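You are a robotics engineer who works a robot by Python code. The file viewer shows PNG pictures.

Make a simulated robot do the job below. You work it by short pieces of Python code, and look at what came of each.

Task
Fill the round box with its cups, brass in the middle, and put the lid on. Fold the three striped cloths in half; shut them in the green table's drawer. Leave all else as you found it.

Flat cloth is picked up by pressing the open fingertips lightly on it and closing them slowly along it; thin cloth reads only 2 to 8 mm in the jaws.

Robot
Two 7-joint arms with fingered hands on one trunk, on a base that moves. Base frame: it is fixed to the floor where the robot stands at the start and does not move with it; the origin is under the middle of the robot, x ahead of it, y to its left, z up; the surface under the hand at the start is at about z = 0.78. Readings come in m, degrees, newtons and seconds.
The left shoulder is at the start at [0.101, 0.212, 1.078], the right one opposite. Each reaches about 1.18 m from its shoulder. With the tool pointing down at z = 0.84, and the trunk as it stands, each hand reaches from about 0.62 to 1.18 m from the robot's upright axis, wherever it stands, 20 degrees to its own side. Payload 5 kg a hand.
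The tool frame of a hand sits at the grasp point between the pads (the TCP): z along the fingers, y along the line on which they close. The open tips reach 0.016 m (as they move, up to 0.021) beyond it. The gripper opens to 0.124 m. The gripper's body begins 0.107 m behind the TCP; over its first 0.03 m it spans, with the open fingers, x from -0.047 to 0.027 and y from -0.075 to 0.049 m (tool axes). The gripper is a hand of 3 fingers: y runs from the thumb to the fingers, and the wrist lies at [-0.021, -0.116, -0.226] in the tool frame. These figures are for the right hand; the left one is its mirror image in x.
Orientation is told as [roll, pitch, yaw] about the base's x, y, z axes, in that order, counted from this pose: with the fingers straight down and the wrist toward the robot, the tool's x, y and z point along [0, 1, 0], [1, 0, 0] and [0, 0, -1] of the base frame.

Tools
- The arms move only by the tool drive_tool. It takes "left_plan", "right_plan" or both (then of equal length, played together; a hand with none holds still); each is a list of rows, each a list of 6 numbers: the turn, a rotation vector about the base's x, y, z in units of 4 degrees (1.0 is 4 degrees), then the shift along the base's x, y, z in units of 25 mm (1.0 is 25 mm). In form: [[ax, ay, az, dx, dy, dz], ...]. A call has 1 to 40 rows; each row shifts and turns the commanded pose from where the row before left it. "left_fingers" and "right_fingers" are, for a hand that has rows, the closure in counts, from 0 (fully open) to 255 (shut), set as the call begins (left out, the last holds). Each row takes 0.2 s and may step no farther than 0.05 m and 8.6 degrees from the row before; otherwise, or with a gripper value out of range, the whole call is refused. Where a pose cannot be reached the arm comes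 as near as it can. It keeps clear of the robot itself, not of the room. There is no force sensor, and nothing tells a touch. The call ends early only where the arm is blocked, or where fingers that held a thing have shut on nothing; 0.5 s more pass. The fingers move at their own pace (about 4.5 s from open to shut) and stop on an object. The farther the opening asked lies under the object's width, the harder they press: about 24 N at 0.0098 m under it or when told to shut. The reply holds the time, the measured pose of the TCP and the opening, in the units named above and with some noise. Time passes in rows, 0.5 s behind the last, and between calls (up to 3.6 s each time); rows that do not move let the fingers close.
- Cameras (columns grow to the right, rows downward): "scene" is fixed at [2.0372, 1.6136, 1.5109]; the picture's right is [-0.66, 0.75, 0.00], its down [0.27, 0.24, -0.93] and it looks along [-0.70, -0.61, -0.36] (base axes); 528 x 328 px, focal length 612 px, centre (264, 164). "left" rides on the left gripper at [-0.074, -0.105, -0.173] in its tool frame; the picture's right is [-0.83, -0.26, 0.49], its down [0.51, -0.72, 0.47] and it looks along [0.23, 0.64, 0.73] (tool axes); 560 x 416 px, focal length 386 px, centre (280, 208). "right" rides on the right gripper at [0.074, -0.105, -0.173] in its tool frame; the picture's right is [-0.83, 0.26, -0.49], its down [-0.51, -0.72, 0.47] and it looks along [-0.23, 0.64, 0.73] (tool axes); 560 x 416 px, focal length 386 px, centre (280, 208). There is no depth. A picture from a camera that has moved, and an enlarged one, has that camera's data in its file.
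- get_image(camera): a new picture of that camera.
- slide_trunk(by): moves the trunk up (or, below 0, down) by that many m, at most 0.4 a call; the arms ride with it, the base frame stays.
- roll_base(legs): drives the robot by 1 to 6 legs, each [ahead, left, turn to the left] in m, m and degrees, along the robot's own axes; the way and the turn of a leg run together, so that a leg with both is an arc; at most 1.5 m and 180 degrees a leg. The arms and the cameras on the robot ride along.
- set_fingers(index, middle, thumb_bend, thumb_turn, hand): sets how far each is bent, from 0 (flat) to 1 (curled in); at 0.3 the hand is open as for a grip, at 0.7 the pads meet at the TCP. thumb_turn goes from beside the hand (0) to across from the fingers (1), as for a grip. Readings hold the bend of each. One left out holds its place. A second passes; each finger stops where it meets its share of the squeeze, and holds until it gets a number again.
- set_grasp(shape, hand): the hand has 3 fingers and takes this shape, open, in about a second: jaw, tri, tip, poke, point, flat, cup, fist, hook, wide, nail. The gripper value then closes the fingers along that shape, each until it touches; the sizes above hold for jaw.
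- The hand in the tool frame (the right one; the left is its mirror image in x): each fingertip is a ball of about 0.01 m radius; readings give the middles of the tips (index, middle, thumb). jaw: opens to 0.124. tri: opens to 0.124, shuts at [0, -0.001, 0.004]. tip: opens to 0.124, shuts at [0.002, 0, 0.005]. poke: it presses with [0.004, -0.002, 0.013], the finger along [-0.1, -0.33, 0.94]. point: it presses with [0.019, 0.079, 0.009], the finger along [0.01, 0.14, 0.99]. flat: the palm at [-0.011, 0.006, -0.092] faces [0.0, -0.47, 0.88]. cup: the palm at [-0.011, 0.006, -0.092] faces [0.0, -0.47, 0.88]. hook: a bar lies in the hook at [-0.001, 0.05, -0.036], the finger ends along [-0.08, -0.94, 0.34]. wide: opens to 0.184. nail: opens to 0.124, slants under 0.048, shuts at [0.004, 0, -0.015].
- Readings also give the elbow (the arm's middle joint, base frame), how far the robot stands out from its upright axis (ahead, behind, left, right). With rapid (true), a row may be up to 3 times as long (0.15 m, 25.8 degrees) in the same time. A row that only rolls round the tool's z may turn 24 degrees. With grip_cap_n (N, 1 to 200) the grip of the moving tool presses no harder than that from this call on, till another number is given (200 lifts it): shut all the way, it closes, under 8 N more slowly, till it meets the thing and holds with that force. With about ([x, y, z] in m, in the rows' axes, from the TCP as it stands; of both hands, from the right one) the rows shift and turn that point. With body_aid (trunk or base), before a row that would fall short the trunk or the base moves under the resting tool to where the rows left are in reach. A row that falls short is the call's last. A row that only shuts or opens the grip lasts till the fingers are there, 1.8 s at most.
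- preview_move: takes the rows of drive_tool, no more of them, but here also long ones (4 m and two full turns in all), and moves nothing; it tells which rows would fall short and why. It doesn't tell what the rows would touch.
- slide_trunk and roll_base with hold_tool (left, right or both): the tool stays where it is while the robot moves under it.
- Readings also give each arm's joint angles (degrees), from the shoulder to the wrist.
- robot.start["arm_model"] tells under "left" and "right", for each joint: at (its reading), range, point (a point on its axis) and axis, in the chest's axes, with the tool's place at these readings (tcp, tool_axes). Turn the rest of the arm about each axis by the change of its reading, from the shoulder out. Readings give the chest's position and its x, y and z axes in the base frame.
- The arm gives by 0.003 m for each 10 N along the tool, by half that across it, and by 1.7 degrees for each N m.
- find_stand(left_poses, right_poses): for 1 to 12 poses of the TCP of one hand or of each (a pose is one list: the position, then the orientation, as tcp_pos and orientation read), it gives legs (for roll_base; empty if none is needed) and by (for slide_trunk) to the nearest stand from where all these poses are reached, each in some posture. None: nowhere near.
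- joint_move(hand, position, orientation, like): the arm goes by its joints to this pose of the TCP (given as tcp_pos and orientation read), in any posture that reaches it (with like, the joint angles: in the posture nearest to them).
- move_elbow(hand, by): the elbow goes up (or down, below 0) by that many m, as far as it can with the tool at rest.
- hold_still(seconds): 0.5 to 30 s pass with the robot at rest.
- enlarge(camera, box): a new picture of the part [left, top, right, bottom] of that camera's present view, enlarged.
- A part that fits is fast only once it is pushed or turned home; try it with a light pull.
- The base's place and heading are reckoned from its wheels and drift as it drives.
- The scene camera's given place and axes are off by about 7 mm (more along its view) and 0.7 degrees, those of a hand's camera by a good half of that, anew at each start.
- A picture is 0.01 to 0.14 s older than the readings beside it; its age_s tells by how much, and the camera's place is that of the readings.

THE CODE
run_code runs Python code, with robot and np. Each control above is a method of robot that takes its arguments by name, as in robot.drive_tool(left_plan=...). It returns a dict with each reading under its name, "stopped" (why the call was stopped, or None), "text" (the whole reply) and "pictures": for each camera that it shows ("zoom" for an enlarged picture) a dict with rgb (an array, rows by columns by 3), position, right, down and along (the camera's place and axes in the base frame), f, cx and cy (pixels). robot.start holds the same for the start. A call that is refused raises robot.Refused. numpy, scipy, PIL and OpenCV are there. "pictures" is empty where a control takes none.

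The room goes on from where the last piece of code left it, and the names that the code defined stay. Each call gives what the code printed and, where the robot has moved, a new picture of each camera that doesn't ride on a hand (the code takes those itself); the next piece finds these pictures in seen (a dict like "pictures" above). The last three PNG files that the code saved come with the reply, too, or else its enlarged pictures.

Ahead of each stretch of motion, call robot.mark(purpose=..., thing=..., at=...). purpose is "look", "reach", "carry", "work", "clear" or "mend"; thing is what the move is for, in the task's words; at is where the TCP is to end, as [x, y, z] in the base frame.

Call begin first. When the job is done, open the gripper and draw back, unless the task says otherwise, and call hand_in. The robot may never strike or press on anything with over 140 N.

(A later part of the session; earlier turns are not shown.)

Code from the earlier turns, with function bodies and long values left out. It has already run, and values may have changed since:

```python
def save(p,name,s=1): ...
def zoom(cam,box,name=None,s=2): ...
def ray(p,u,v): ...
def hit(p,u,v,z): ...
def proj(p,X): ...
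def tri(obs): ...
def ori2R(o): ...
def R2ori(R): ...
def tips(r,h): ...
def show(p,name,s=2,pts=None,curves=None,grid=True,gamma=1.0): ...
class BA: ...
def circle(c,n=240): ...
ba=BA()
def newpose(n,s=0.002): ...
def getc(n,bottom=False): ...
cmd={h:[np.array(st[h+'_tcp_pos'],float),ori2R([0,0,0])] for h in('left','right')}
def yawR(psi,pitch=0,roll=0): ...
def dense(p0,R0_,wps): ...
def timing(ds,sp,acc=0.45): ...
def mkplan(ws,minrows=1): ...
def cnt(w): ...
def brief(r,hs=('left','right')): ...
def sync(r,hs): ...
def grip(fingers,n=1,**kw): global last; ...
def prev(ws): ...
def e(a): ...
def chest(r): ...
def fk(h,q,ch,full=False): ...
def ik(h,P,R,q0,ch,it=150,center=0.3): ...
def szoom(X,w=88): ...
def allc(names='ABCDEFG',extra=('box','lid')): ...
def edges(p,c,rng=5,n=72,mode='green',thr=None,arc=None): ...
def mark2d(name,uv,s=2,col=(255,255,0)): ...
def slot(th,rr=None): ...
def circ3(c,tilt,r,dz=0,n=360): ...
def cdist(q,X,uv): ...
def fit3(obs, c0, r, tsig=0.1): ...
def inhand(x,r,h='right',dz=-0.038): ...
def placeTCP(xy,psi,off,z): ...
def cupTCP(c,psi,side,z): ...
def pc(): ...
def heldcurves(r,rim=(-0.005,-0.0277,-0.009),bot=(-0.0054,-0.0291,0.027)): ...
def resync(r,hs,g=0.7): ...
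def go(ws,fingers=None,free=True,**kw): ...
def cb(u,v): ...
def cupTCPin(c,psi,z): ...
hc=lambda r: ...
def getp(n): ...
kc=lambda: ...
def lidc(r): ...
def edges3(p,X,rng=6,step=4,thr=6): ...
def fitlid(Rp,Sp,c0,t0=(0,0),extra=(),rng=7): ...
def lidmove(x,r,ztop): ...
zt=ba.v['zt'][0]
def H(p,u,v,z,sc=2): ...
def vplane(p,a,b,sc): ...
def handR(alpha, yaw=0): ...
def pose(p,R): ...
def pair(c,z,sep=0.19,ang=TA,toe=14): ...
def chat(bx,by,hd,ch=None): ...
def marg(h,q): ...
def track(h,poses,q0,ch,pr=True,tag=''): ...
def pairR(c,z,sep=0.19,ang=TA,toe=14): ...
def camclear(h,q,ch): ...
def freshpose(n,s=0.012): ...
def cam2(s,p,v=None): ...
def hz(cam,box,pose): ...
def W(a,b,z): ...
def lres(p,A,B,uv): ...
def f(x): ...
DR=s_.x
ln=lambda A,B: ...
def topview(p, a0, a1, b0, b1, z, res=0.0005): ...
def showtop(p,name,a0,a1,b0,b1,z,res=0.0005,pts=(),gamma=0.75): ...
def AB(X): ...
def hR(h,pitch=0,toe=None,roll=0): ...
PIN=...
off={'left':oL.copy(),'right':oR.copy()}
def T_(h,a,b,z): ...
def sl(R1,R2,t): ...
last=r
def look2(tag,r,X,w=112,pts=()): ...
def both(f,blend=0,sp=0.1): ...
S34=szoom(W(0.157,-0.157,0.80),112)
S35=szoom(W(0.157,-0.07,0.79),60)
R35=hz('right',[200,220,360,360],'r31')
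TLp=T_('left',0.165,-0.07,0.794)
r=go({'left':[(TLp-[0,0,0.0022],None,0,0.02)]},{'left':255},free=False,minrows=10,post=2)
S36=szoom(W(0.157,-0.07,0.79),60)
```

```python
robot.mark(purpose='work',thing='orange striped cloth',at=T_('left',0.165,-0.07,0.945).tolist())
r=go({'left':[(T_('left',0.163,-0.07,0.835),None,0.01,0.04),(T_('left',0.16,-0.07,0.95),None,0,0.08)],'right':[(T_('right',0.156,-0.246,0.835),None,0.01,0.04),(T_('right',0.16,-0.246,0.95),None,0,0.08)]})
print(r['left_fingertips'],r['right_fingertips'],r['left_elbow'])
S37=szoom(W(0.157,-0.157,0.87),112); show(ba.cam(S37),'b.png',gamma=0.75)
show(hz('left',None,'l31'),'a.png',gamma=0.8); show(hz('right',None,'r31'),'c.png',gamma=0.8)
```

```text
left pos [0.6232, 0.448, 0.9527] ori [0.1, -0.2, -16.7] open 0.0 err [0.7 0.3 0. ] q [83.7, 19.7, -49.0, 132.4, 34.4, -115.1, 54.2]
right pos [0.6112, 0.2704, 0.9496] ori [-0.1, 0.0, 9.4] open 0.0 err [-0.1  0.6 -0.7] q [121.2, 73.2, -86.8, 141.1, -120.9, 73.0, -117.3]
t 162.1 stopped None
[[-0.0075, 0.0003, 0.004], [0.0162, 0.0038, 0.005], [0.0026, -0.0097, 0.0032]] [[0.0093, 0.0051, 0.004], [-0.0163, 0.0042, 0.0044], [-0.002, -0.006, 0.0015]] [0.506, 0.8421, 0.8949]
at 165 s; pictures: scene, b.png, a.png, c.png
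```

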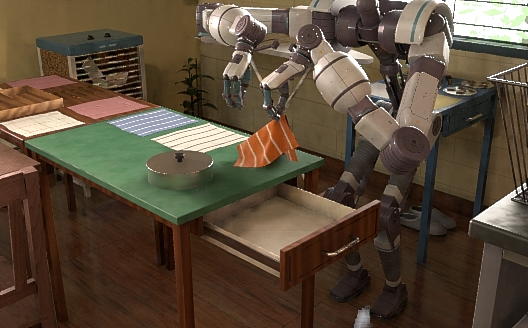

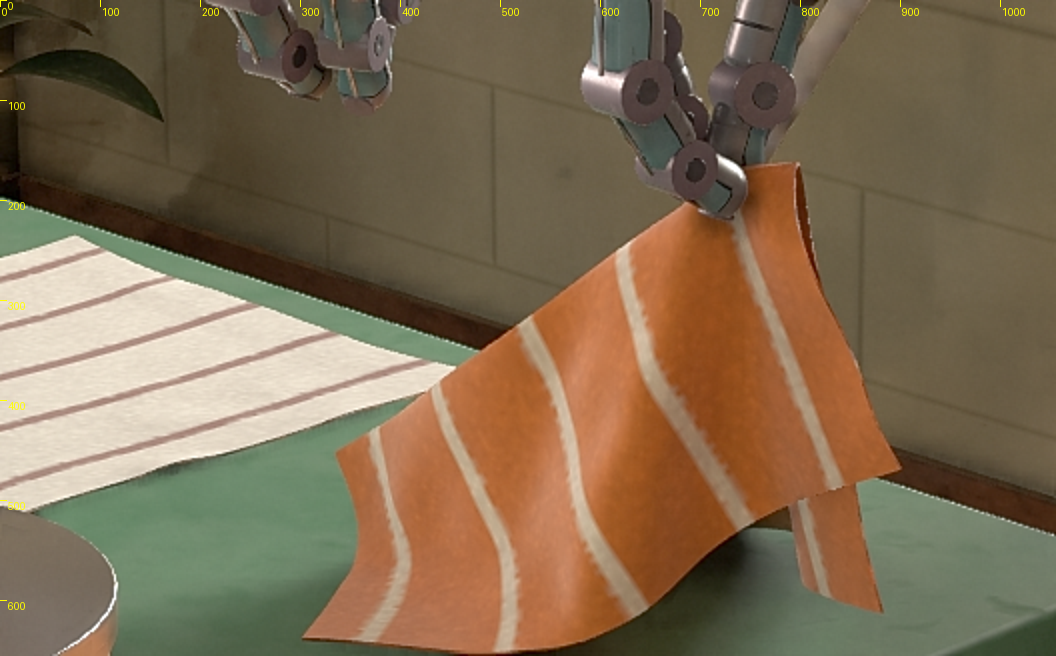

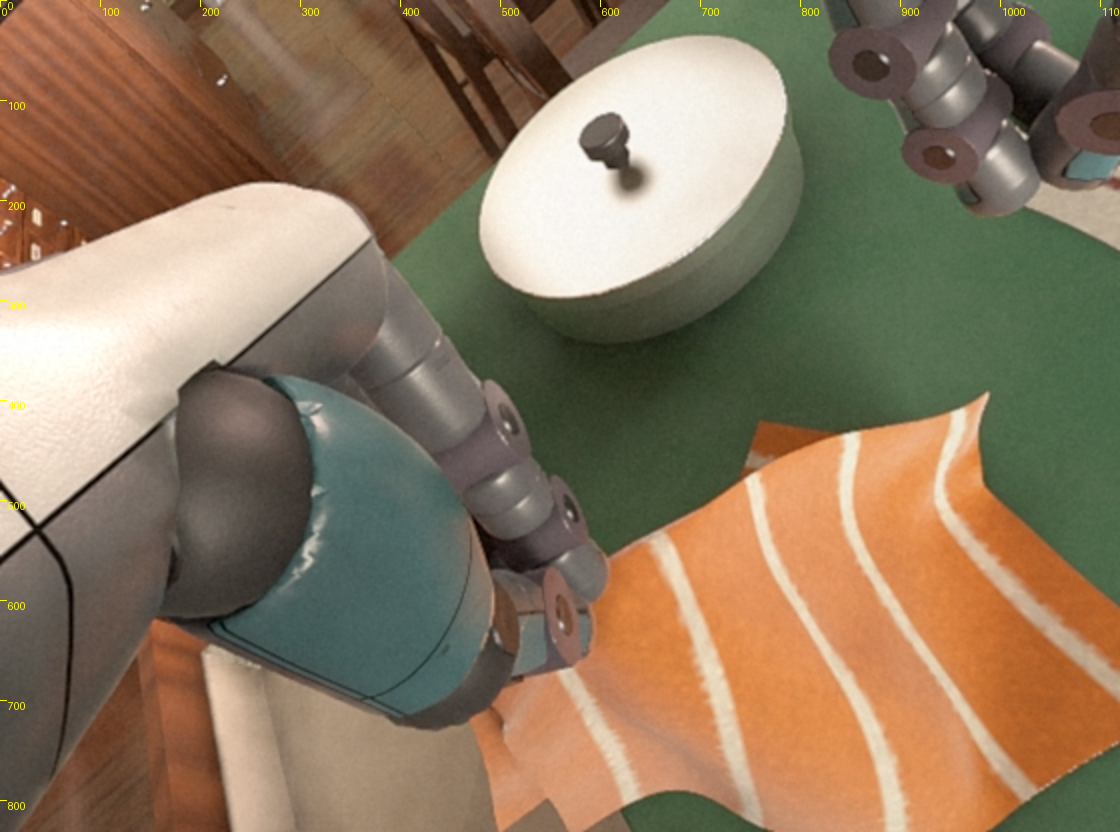

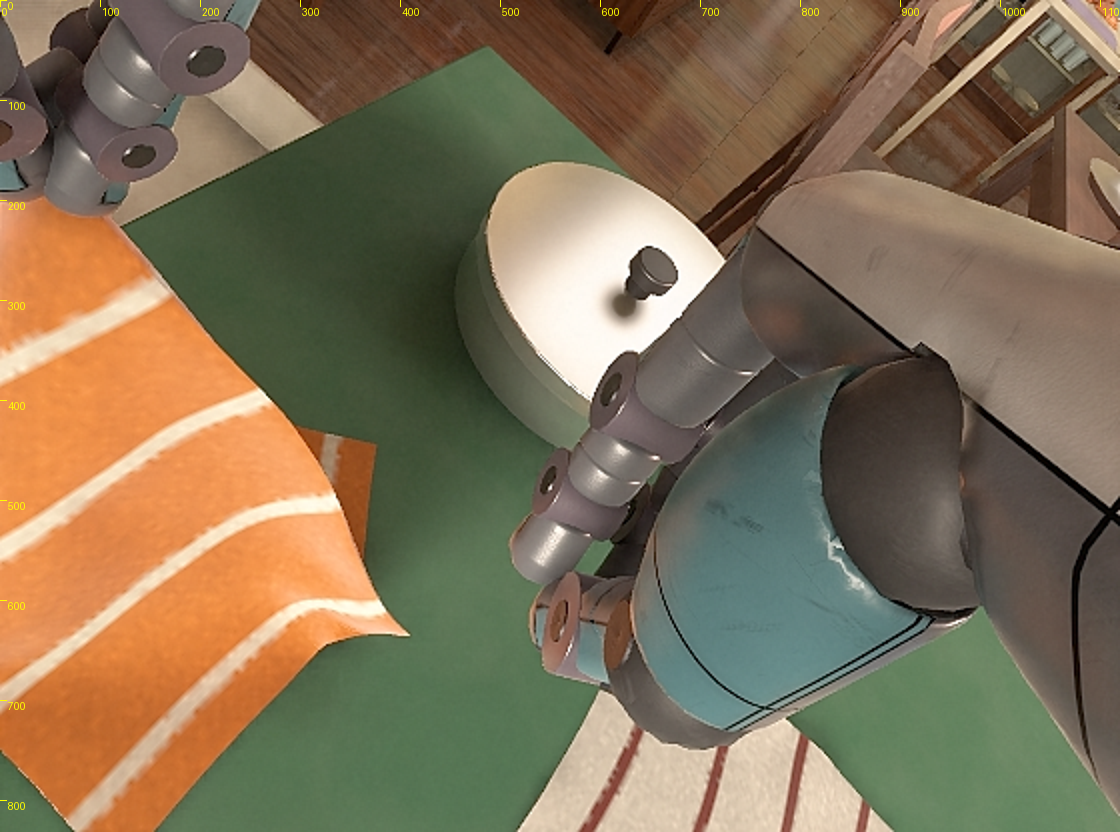

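```python
for h in ('left','right'): ba.v['pose_'+h[0]+'31'][:3]=off[h]
La=hz('left',None,'l31'); Ra=hz('right',None,'r31'); Sa=S37
def T3(*o):
    X,er=tri([(ba.cam(p),u/2,v/2) for p,u,v in o]); return X,np.round(np.array(er)*1000,1)
def abz(X): return np.r_[AB(X),X[2]].round(4)
P_={}
for n,o in dict(crestR=[(Sa,337,452),(La,988,392),(Ra,408,634)],FR=[(Sa,302,637),(La,759,421),(Ra,376,445)],s5=[(Sa,374,430),(La,960,409),(Ra,381,607)],s4=[(Sa,436,385),(La,851,433),(Ra,334,501)],s3=[(Sa,526,320),(La,752,476),(Ra,263,397)],s2=[(Sa,624,247),(La,657,535),(Ra,163,283)]).items():
    X,er=T3(*o); P_[n]=X; print(n,abz(X),er)
print(np.linalg.norm(P_['crestR']-P_['FR']), abz(np.array(last['left_tcp_pos'])+off['left']))
S38=szoom(W(0.157,-0.19,0.83),70); show(ba.cam(S38),'b.png',gamma=0.75)
show(hz('right',[0,150,280,416],'r31'),'c.png',gamma=0.8)
```

```text
crestR [ 0.1823 -0.2317  0.8116] [0.6 3.  2.7]
FR [ 0.2623 -0.1642  0.7809] [0.4 3.5 3.5]
s5 [ 0.1789 -0.2154  0.8231] [0.5 3.  2.8]
s4 [ 0.1863 -0.1749  0.8516] [0.2 2.7 2.7]
s3 [ 0.1813 -0.1353  0.8837] [0.5 2.3 2.4]
s2 [ 0.1696 -0.0993  0.9154] [0.4 1.3 1.4]
0.10912269626112442 [ 0.1607 -0.0696  0.95  ]
at 171 s; pictures: b.png, c.png
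```

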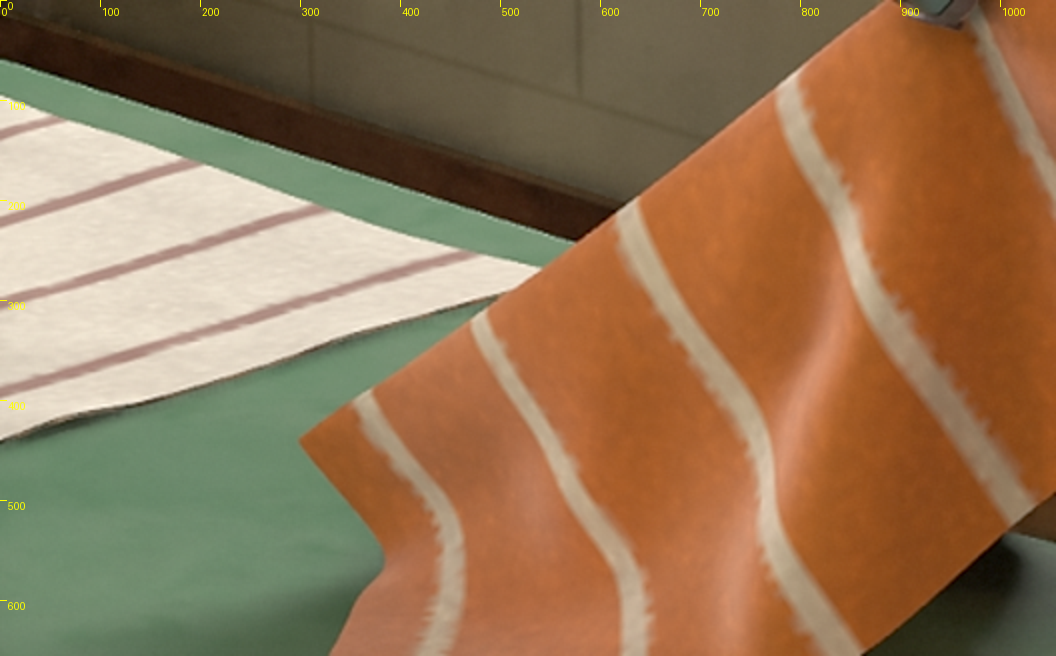

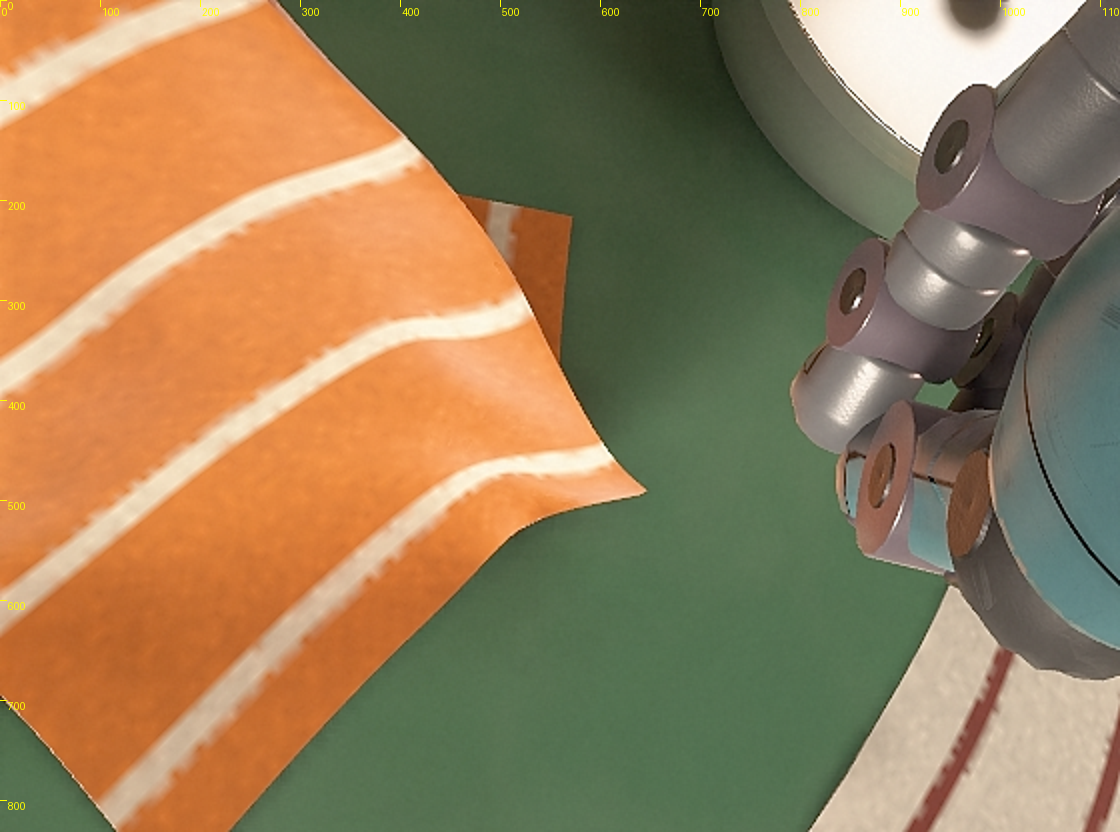

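```python
k=H(S38,385,565,0.782); print(abz(k),np.linalg.norm(k-P_['crestR']),np.linalg.norm(k-P_['FR']))
kn,er=T3((La,986,487),(Ra,320,648)); print(abz(kn),er,np.linalg.norm(kn-P_['crestR']))
S39=szoom(W(0.157,-0.03,0.87),70); show(ba.cam(S39),'b.png',gamma=0.75)
show(ba.cam(La),'a.png',gamma=0.8)
S40=szoom(W(0.157,-0.14,0.84),100); show(ba.cam(S40),'c.png',gamma=0.75)
```

```text
[ 0.1917 -0.2026  0.782 ] 0.04251374526154511 0.08046026779155796
[ 0.1676 -0.2099  0.7754] [1.9 1.9] 0.04472532046842551
at 176 s; pictures: b.png, a.png, c.png
```

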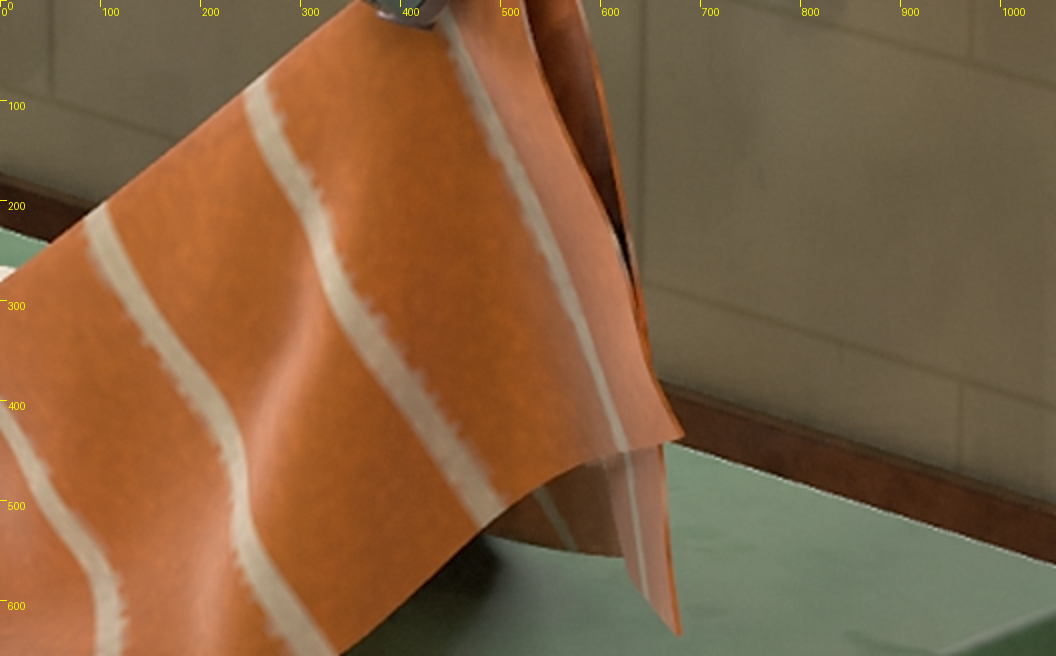

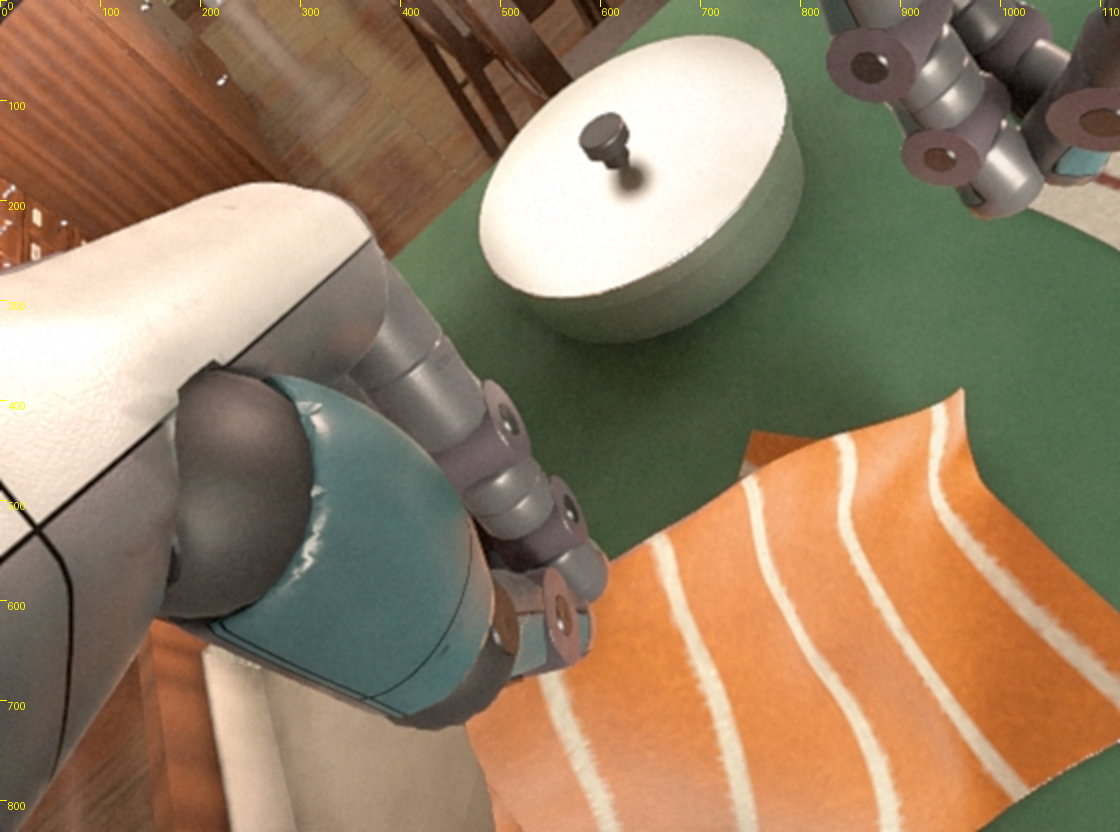

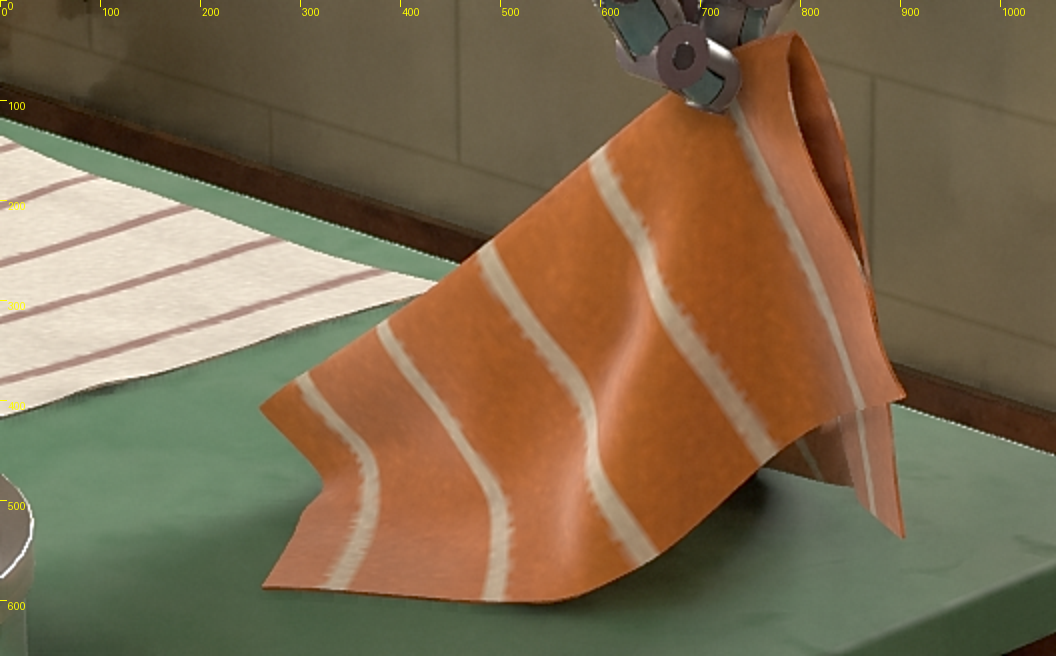

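```python
c5,er=T3((S40,303,375),(La,940,404)); ce,er2=T3((S40,260,407),(La,963,388)); c4,_=T3((S40,384,320),(La,842,435)); print(abz(ce),abz(c5),abz(c4),er,er2)
pa,pb,pz=abz(c5+0.25*(c4-c5))
robot.mark(purpose='mend',thing='orange striped cloth',at=T_('right',pa,pb,0.815).tolist())
r=go({'right':[(T_('right',pa,pb-0.02,0.87),None,0.02,0.09),(T_('right',pa,pb-0.004,0.822),None,0,0.05)]},{'right':cnt(0.055)},minrows=11)
S41=szoom(W(0.17,-0.18,0.84),70); show(ba.cam(S41),'b.png',gamma=0.75)
Lb=hz('left',None,'l31'); show(Lb,'a.png',gamma=0.8); Rb=hz('right',None,'r31'); show(Rb,'c.png',gamma=0.8)
```

```text
[ 0.1959 -0.2278  0.805 ] [ 0.1908 -0.2127  0.8182] [ 0.1932 -0.172   0.8469] [0.9 0.9] [1.2 1.2]
right pos [0.6452, 0.3073, 0.8223] ori [-0.2, 0.0, 9.4] open 0.0544 err [ 0.1  0.  -0. ] q [110.7, 64.6, -94.6, 134.7, -139.2, 67.5, -109.3]
t 179.9 stopped None
at 183 s; pictures: scene, b.png, a.png, c.png
```

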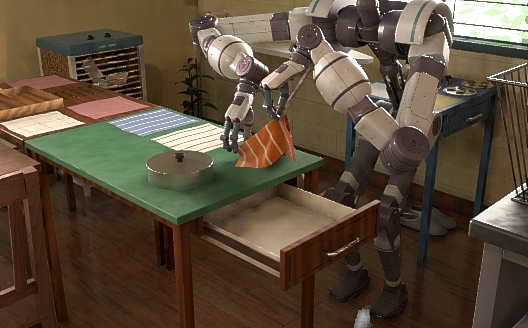

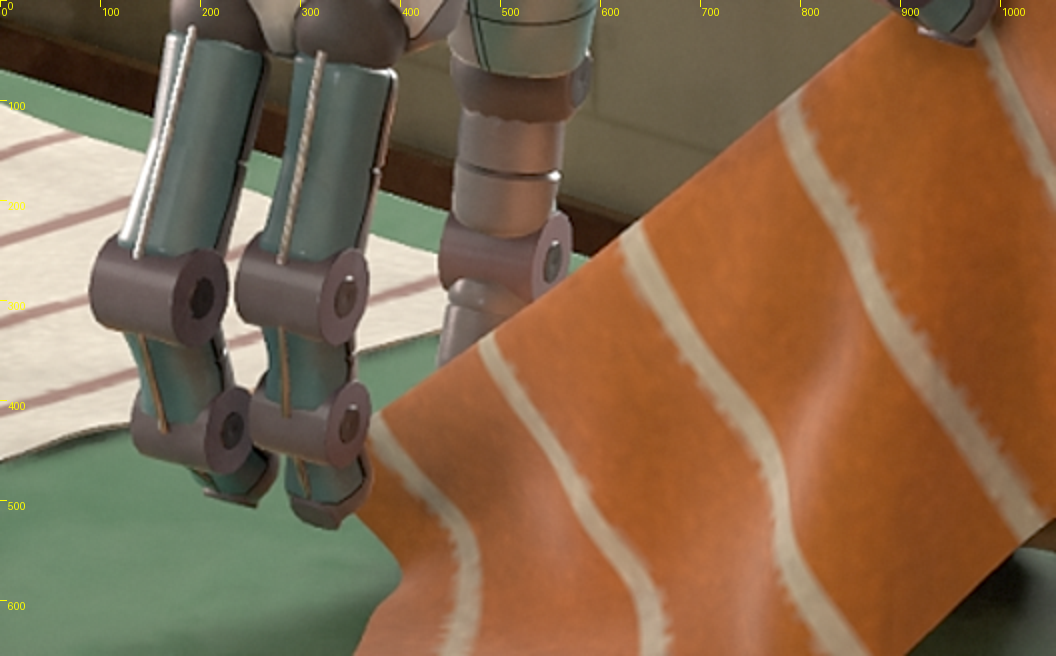

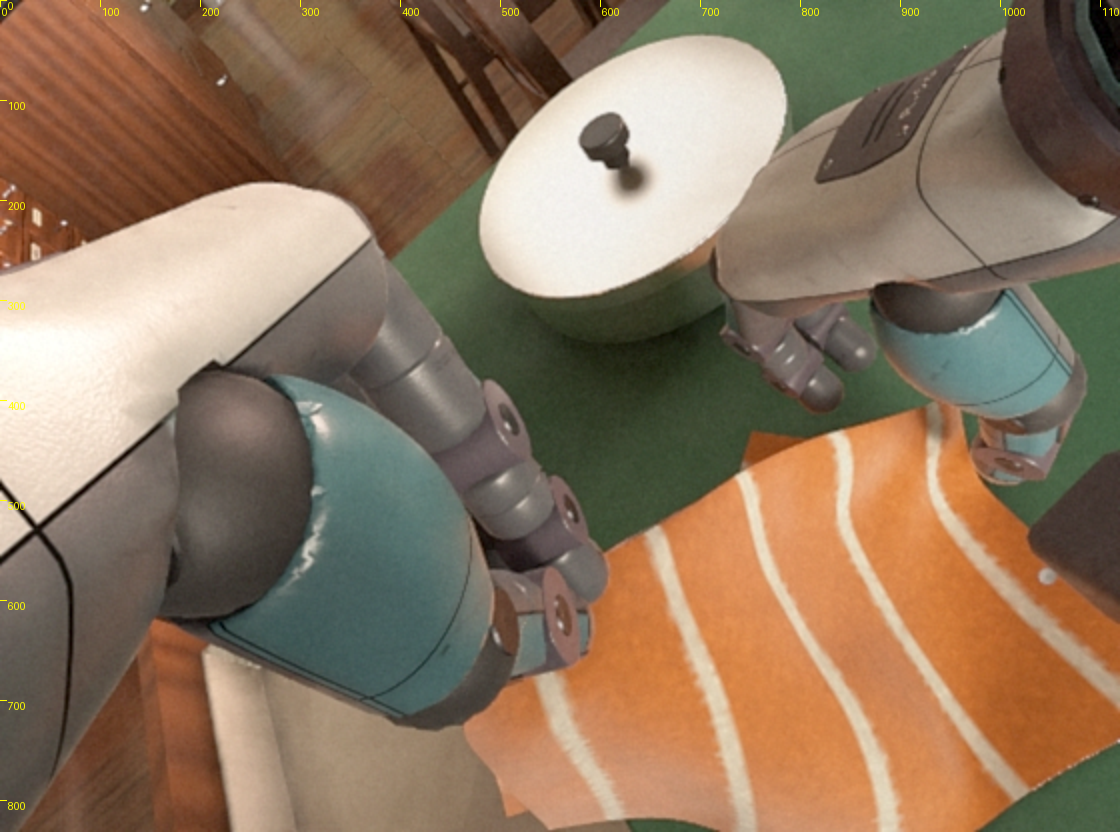

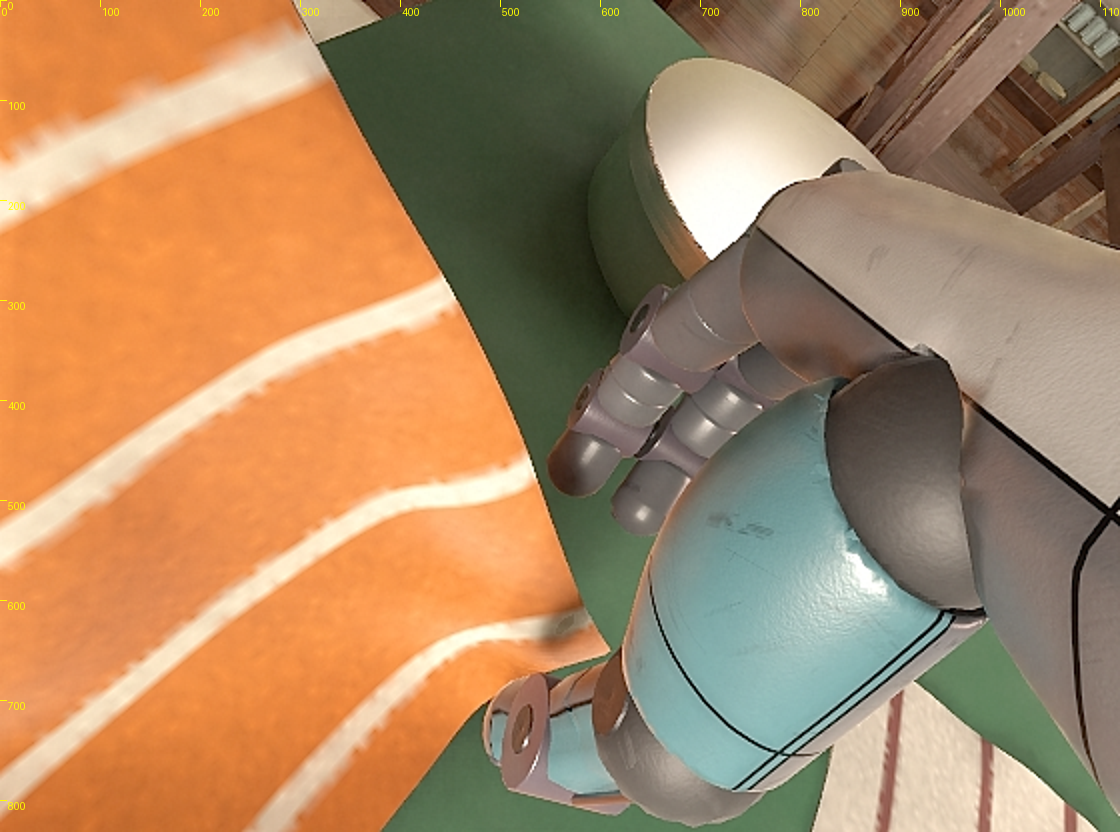

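```python
r=go({'right':[(T_('right',0.191,-0.193,0.815),None,0,0.04)]},{'right':255},post=9)
print(r['right_fingertips'])
robot.mark(purpose='work',thing='orange striped cloth',at=T_('right',0.165,-0.246,0.96).tolist())
r=go({'right':[(T_('right',0.185,-0.222,0.86),None,0.02,0.07),(T_('right',0.175,-0.242,0.92),None,0.02,0.09),(T_('right',0.17,-0.246,0.965),None,0,0.09)],
      'left':[(T_('left',0.162,-0.07,0.952),None,0,0.1),(T_('left',0.165,-0.07,0.957),None,0,0.1),(T_('left',0.17,-0.07,0.965),None,0,0.1)]})
print(r['left_fingertips'],r['right_fingertips'],r['left_elbow'])
S42=szoom(W(0.157,-0.157,0.88),112); show(ba.cam(S42),'b.png',gamma=0.75)
Lc=hz('left',None,'l31'); show(Lc,'a.png',gamma=0.8); Rc=hz('right',None,'r31'); show(Rc,'c.png',gamma=0.8)
```

```text
right pos [0.6459, 0.3211, 0.8162] ori [-0.2, 0.0, 9.4] open 0.0 err [0.3 0.3 0.9] q [109.9, 62.6, -94.6, 134.5, -140.5, 68.6, -107.8]
t 188.9 stopped None
[[0.0072, 0.0062, 0.0059], [-0.0164, 0.0033, 0.0057], [-0.0012, -0.0114, 0.0047]]
right pos [0.6206, 0.2697, 0.9658] ori [-0.1, 0.0, 9.4] open 0.0 err [-0.7  0.5  0.5] q [123.2, 72.5, -86.3, 139.7, -118.4, 73.5, -118.5]
left pos [0.6327, 0.4454, 0.9685] ori [-0.2, -0.3, -16.8] open 0.0 err [ 0.2 -1.7  0.8] q [99.9, 28.3, -62.8, 131.0, 47.0, -103.8, 67.6]
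t 191.9 stopped None
[[-0.0075, 0.0003, 0.004], [0.0159, 0.0046, 0.0055], [0.0018, -0.0089, 0.0028]] [[0.0087, 0.0051, 0.0056], [-0.0163, 0.003, 0.0038], [0.0003, -0.0108, 0.0045]] [0.5429, 0.904, 1.0119]
at 195 s; pictures: scene, b.png, a.png, c.png
```

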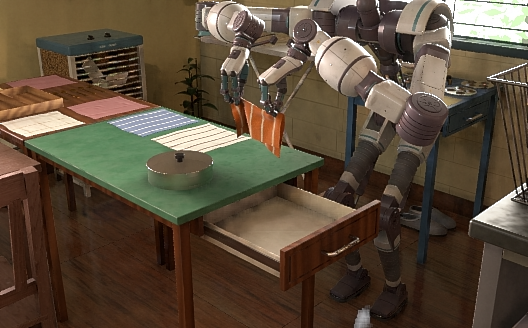

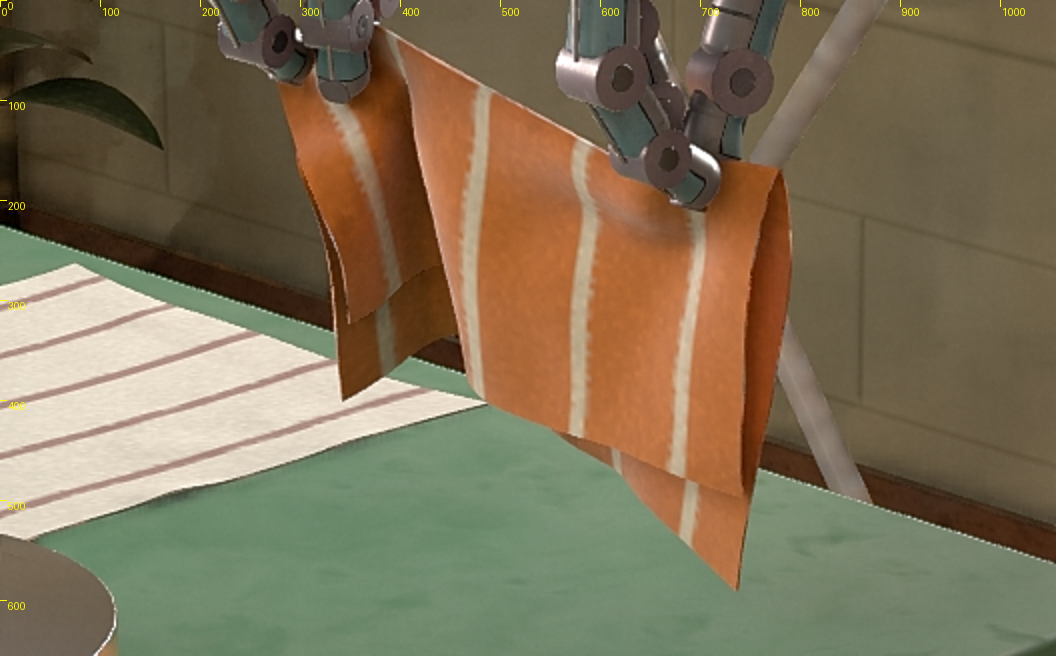

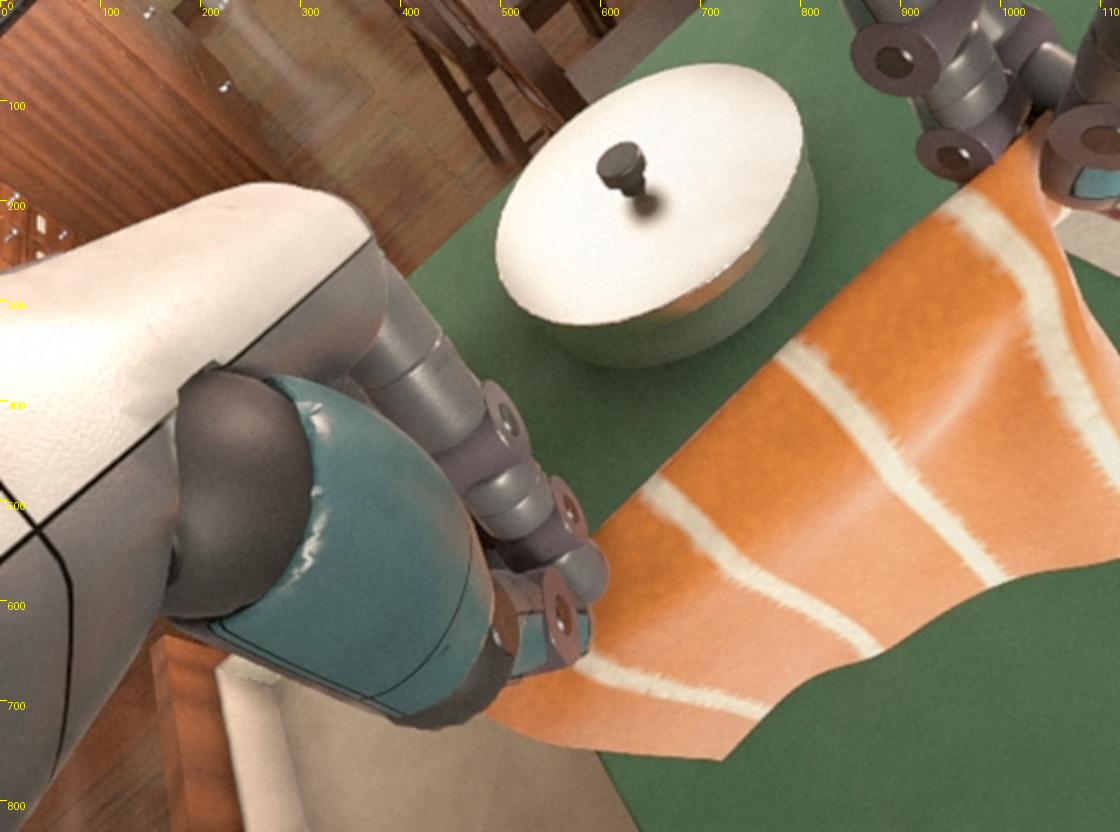

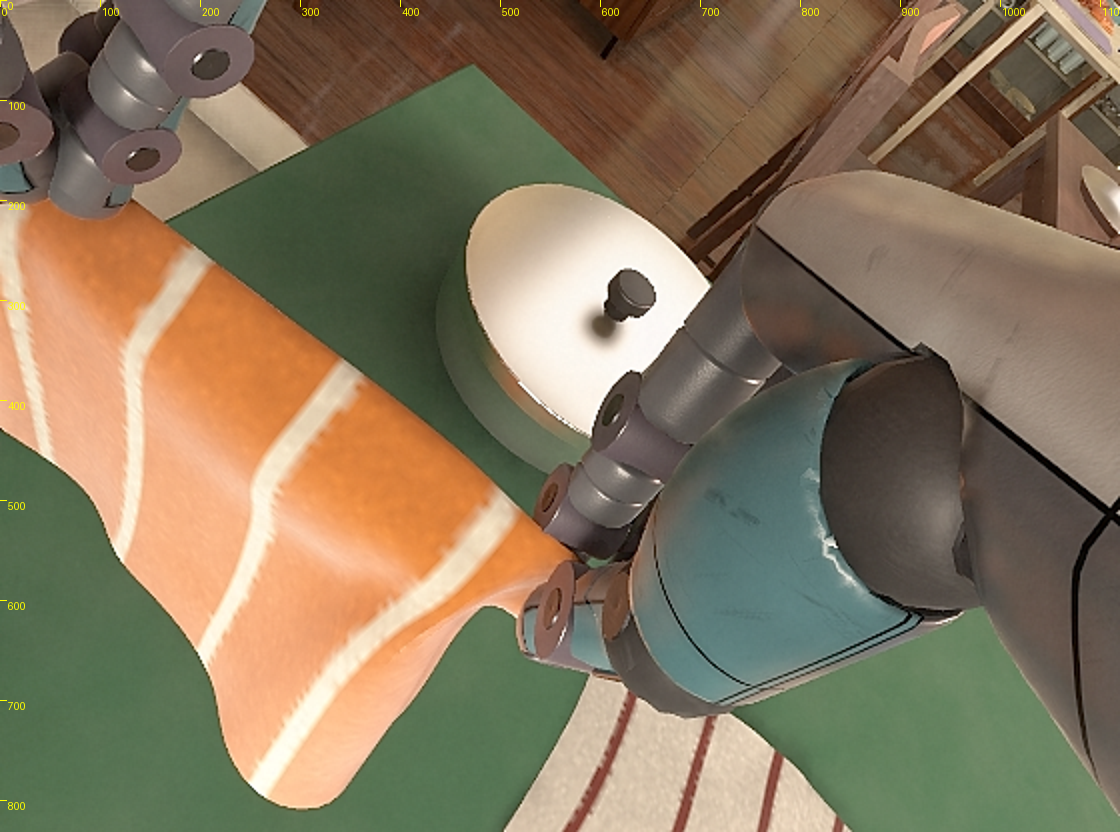

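```python
print(hR('right',-15,roll=-20)[:,2], 'tool up:',-hR('right',-15,roll=-20)[:,2])
RRl=hR('right',-12,roll=-20); RLl=hR('left',0)
bR,bL=0.049,0.222
ws={'right':[(T_('right',0.21,-0.06,0.965),sl(hR('right'),RRl,0.6),0.06,0.15),(T_('right',0.30,bR,0.945),RRl,0.04,0.15),(T_('right',0.32,bR,0.83),None,0,0.12)],
    'left':[(T_('left',0.21,0.114,0.965),RLl,0.06,0.15),(T_('left',0.30,bL,0.945),RLl,0.04,0.15),(T_('left',0.32,bL,0.83),None,0,0.12)]}
rp=prev({h:ws[h]+[(T_(h,0.2,b_,0.675),None)] for h,b_ in (('right',bR),('left',bL))})
```

```text
[ 0.2376 -0.346  -0.9077] tool up: [-0.2376  0.346   0.9077]
every row is in reach
left fingertips at the last pose, as now bent (base frame): [[0.679, 0.73, 0.673], [0.69, 0.751, 0.671], [0.673, 0.742, 0.674]]
right fingertips at the last pose, as now bent (base frame): [[0.674, 0.568, 0.667], [0.676, 0.546, 0.678], [0.66, 0.557, 0.67]]
at 199 s; pictures: scene
```

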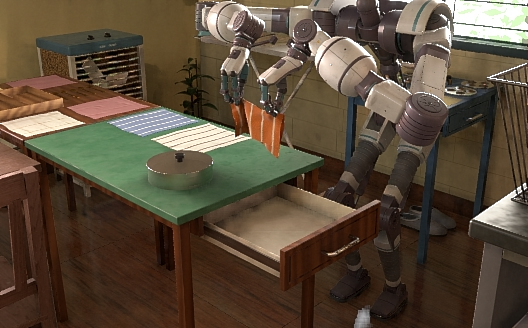

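```python
robot.mark(purpose='carry',thing='orange striped cloth',at=T_('left',0.2,bL,0.675).tolist())
r=go(ws)
print(r['left_fingertips'],r['right_fingertips'],r['left_elbow'],r['stands out'])
def shots(X,w=130,pts=(),curves=None):
    for h in ('left','right'): ba.v['pose_'+h[0]+'31'][:3]=off[h]
    S=szoom(X,w); show(ba.cam(S),'b.png',gamma=0.65,pts=list(pts) or None,curves=curves)
    L=hz('left',None,'l31'); show(ba.cam(L),'a.png',gamma=0.75,pts=list(pts) or None,curves=curves); R=hz('right',None,'r31'); show(ba.cam(R),'c.png',gamma=0.75,pts=list(pts) or None,curves=curves)
    return S,L,R
a,b,zw,zf,yb,yf,t=DR; DA0,DA1,ZF,ZW=a,b,zf,zw
dl=[ln(W(x,yb,z),W(x,0.273,z)) for x in (DA0,DA1) for z in (ZF,ZW)]+[ln(W(DA0,0.273,ZF),W(DA1,0.273,ZF)),ln(W(0,-0.002,zt),W(.6,-0.002,zt)),ln(W(0.1,0.282,0.751),W(0.518,0.282,0.751))]
S43,L43,R43=shots(W(0.3,0.13,0.76),150,pts=list(tips(r,'left')+off['left'])+list(tips(r,'right')+off['right']),curves=dl)
```

```text
right pos [0.7894, 0.5541, 0.8301] ori [-22.4, -6.3, 12.9] open 0.0 err [-0.1 -0.1 -0.2] q [118.9, 19.2, -102.4, 106.7, -144.2, 88.9, -105.5]
left pos [0.801, 0.7297, 0.8321] ori [0.0, -0.1, -16.8] open 0.0 err [ 0.5  0.6 -0.6] q [84.4, 55.8, -55.1, 111.3, 52.0, -67.4, 33.6]
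t 203.4 stopped None
[[-0.0075, 0.0003, 0.004], [0.0159, 0.0046, 0.0055], [0.0031, -0.0089, 0.0027]] [[0.0087, 0.0051, 0.0056], [-0.0161, 0.0024, 0.0048], [0.0003, -0.0108, 0.0045]] [0.3781, 1.0859, 0.999] [0.82, 0.28, 0.68, 0.41]
at 206 s; pictures: scene, b.png, a.png, c.png
```

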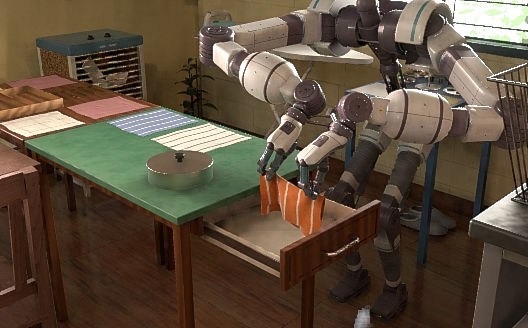

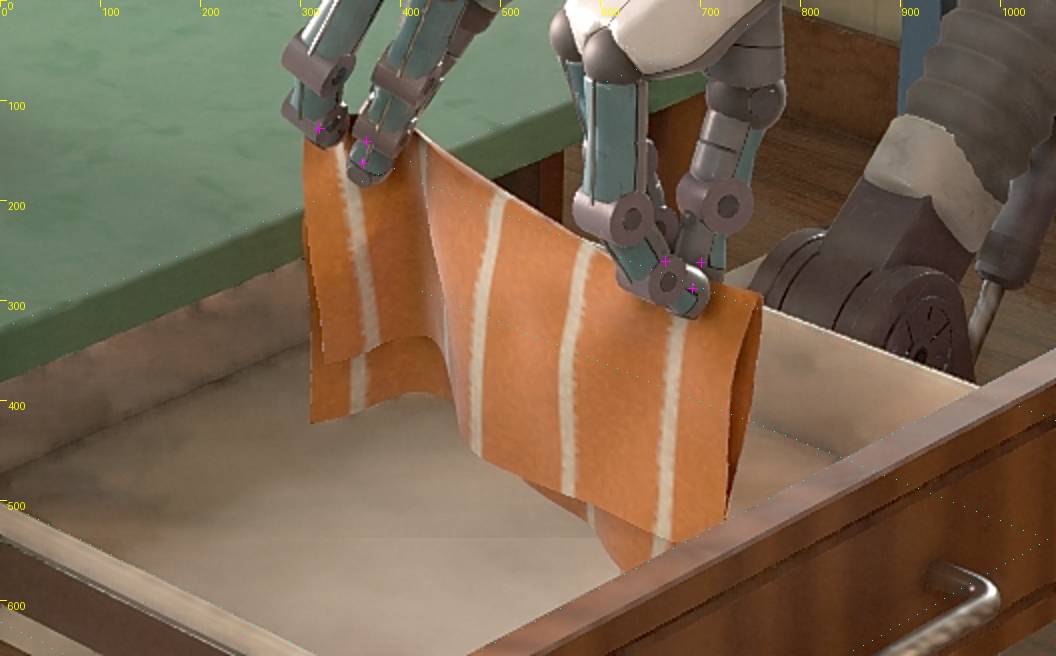

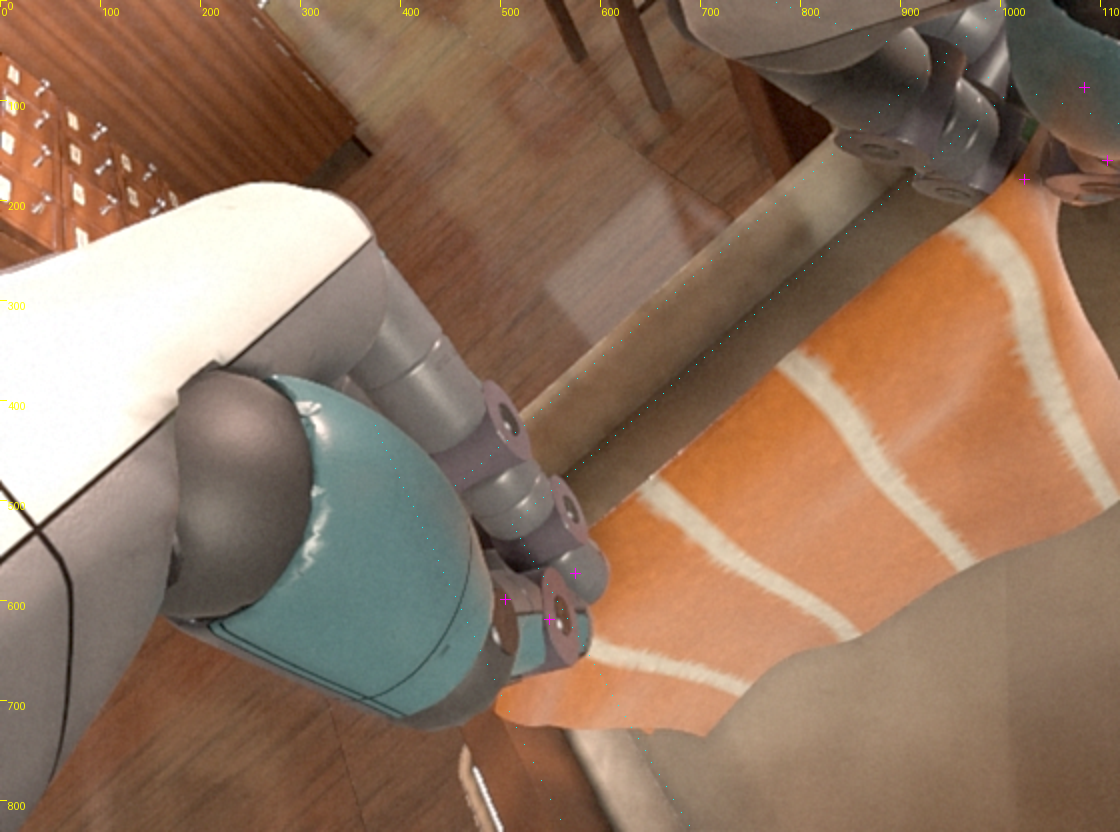

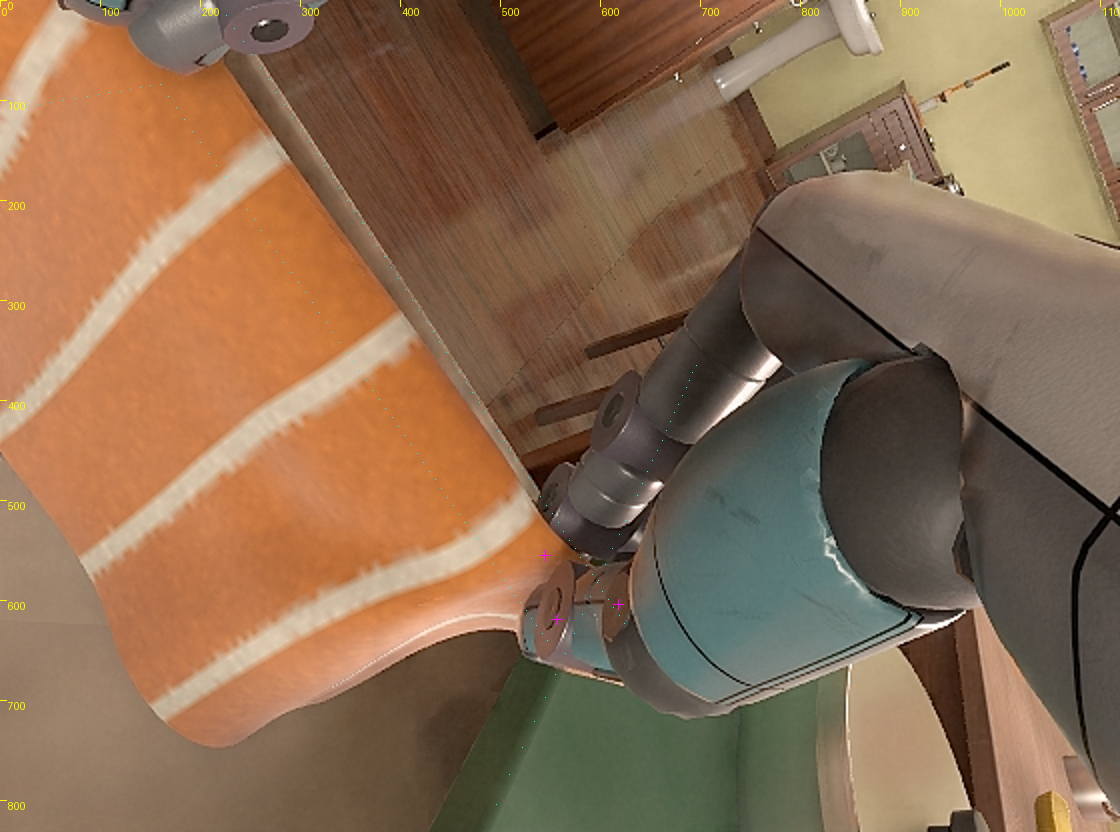

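```python
def two(wps,Rs=None,bs=None):
    bs=bs or {'right':bR,'left':bL}
    return {h:[(T_(h,a_,bs[h],z_),None if Rs is None or Rs[i] is None else Rs[i][h],bl,sp) for i,(a_,z_,bl,sp) in enumerate(wps)] for h in ('left','right')}
r=go(two([(0.34,0.803,0.012,0.07),(0.288,0.769,0.006,0.06),(0.318,0.769,0,0.05)]))
S44,L44,R44=shots(W(0.3,0.1,0.71),120,curves=dl)
```

```text
left pos [0.7987, 0.7293, 0.7713] ori [0.0, 0.0, -16.9] open 0.0 err [ 0.2  0.1 -0.4] q [79.9, 55.2, -56.7, 109.4, 47.7, -62.6, 34.1]
right pos [0.7885, 0.5537, 0.769] ori [-22.4, -6.2, 12.9] open 0.0 err [ 1.  -0.6 -0.3] q [115.2, 18.3, -105.6, 104.2, -148.6, 86.4, -103.0]
t 212.9 stopped None
at 216 s; pictures: scene, b.png, a.png, c.png
```

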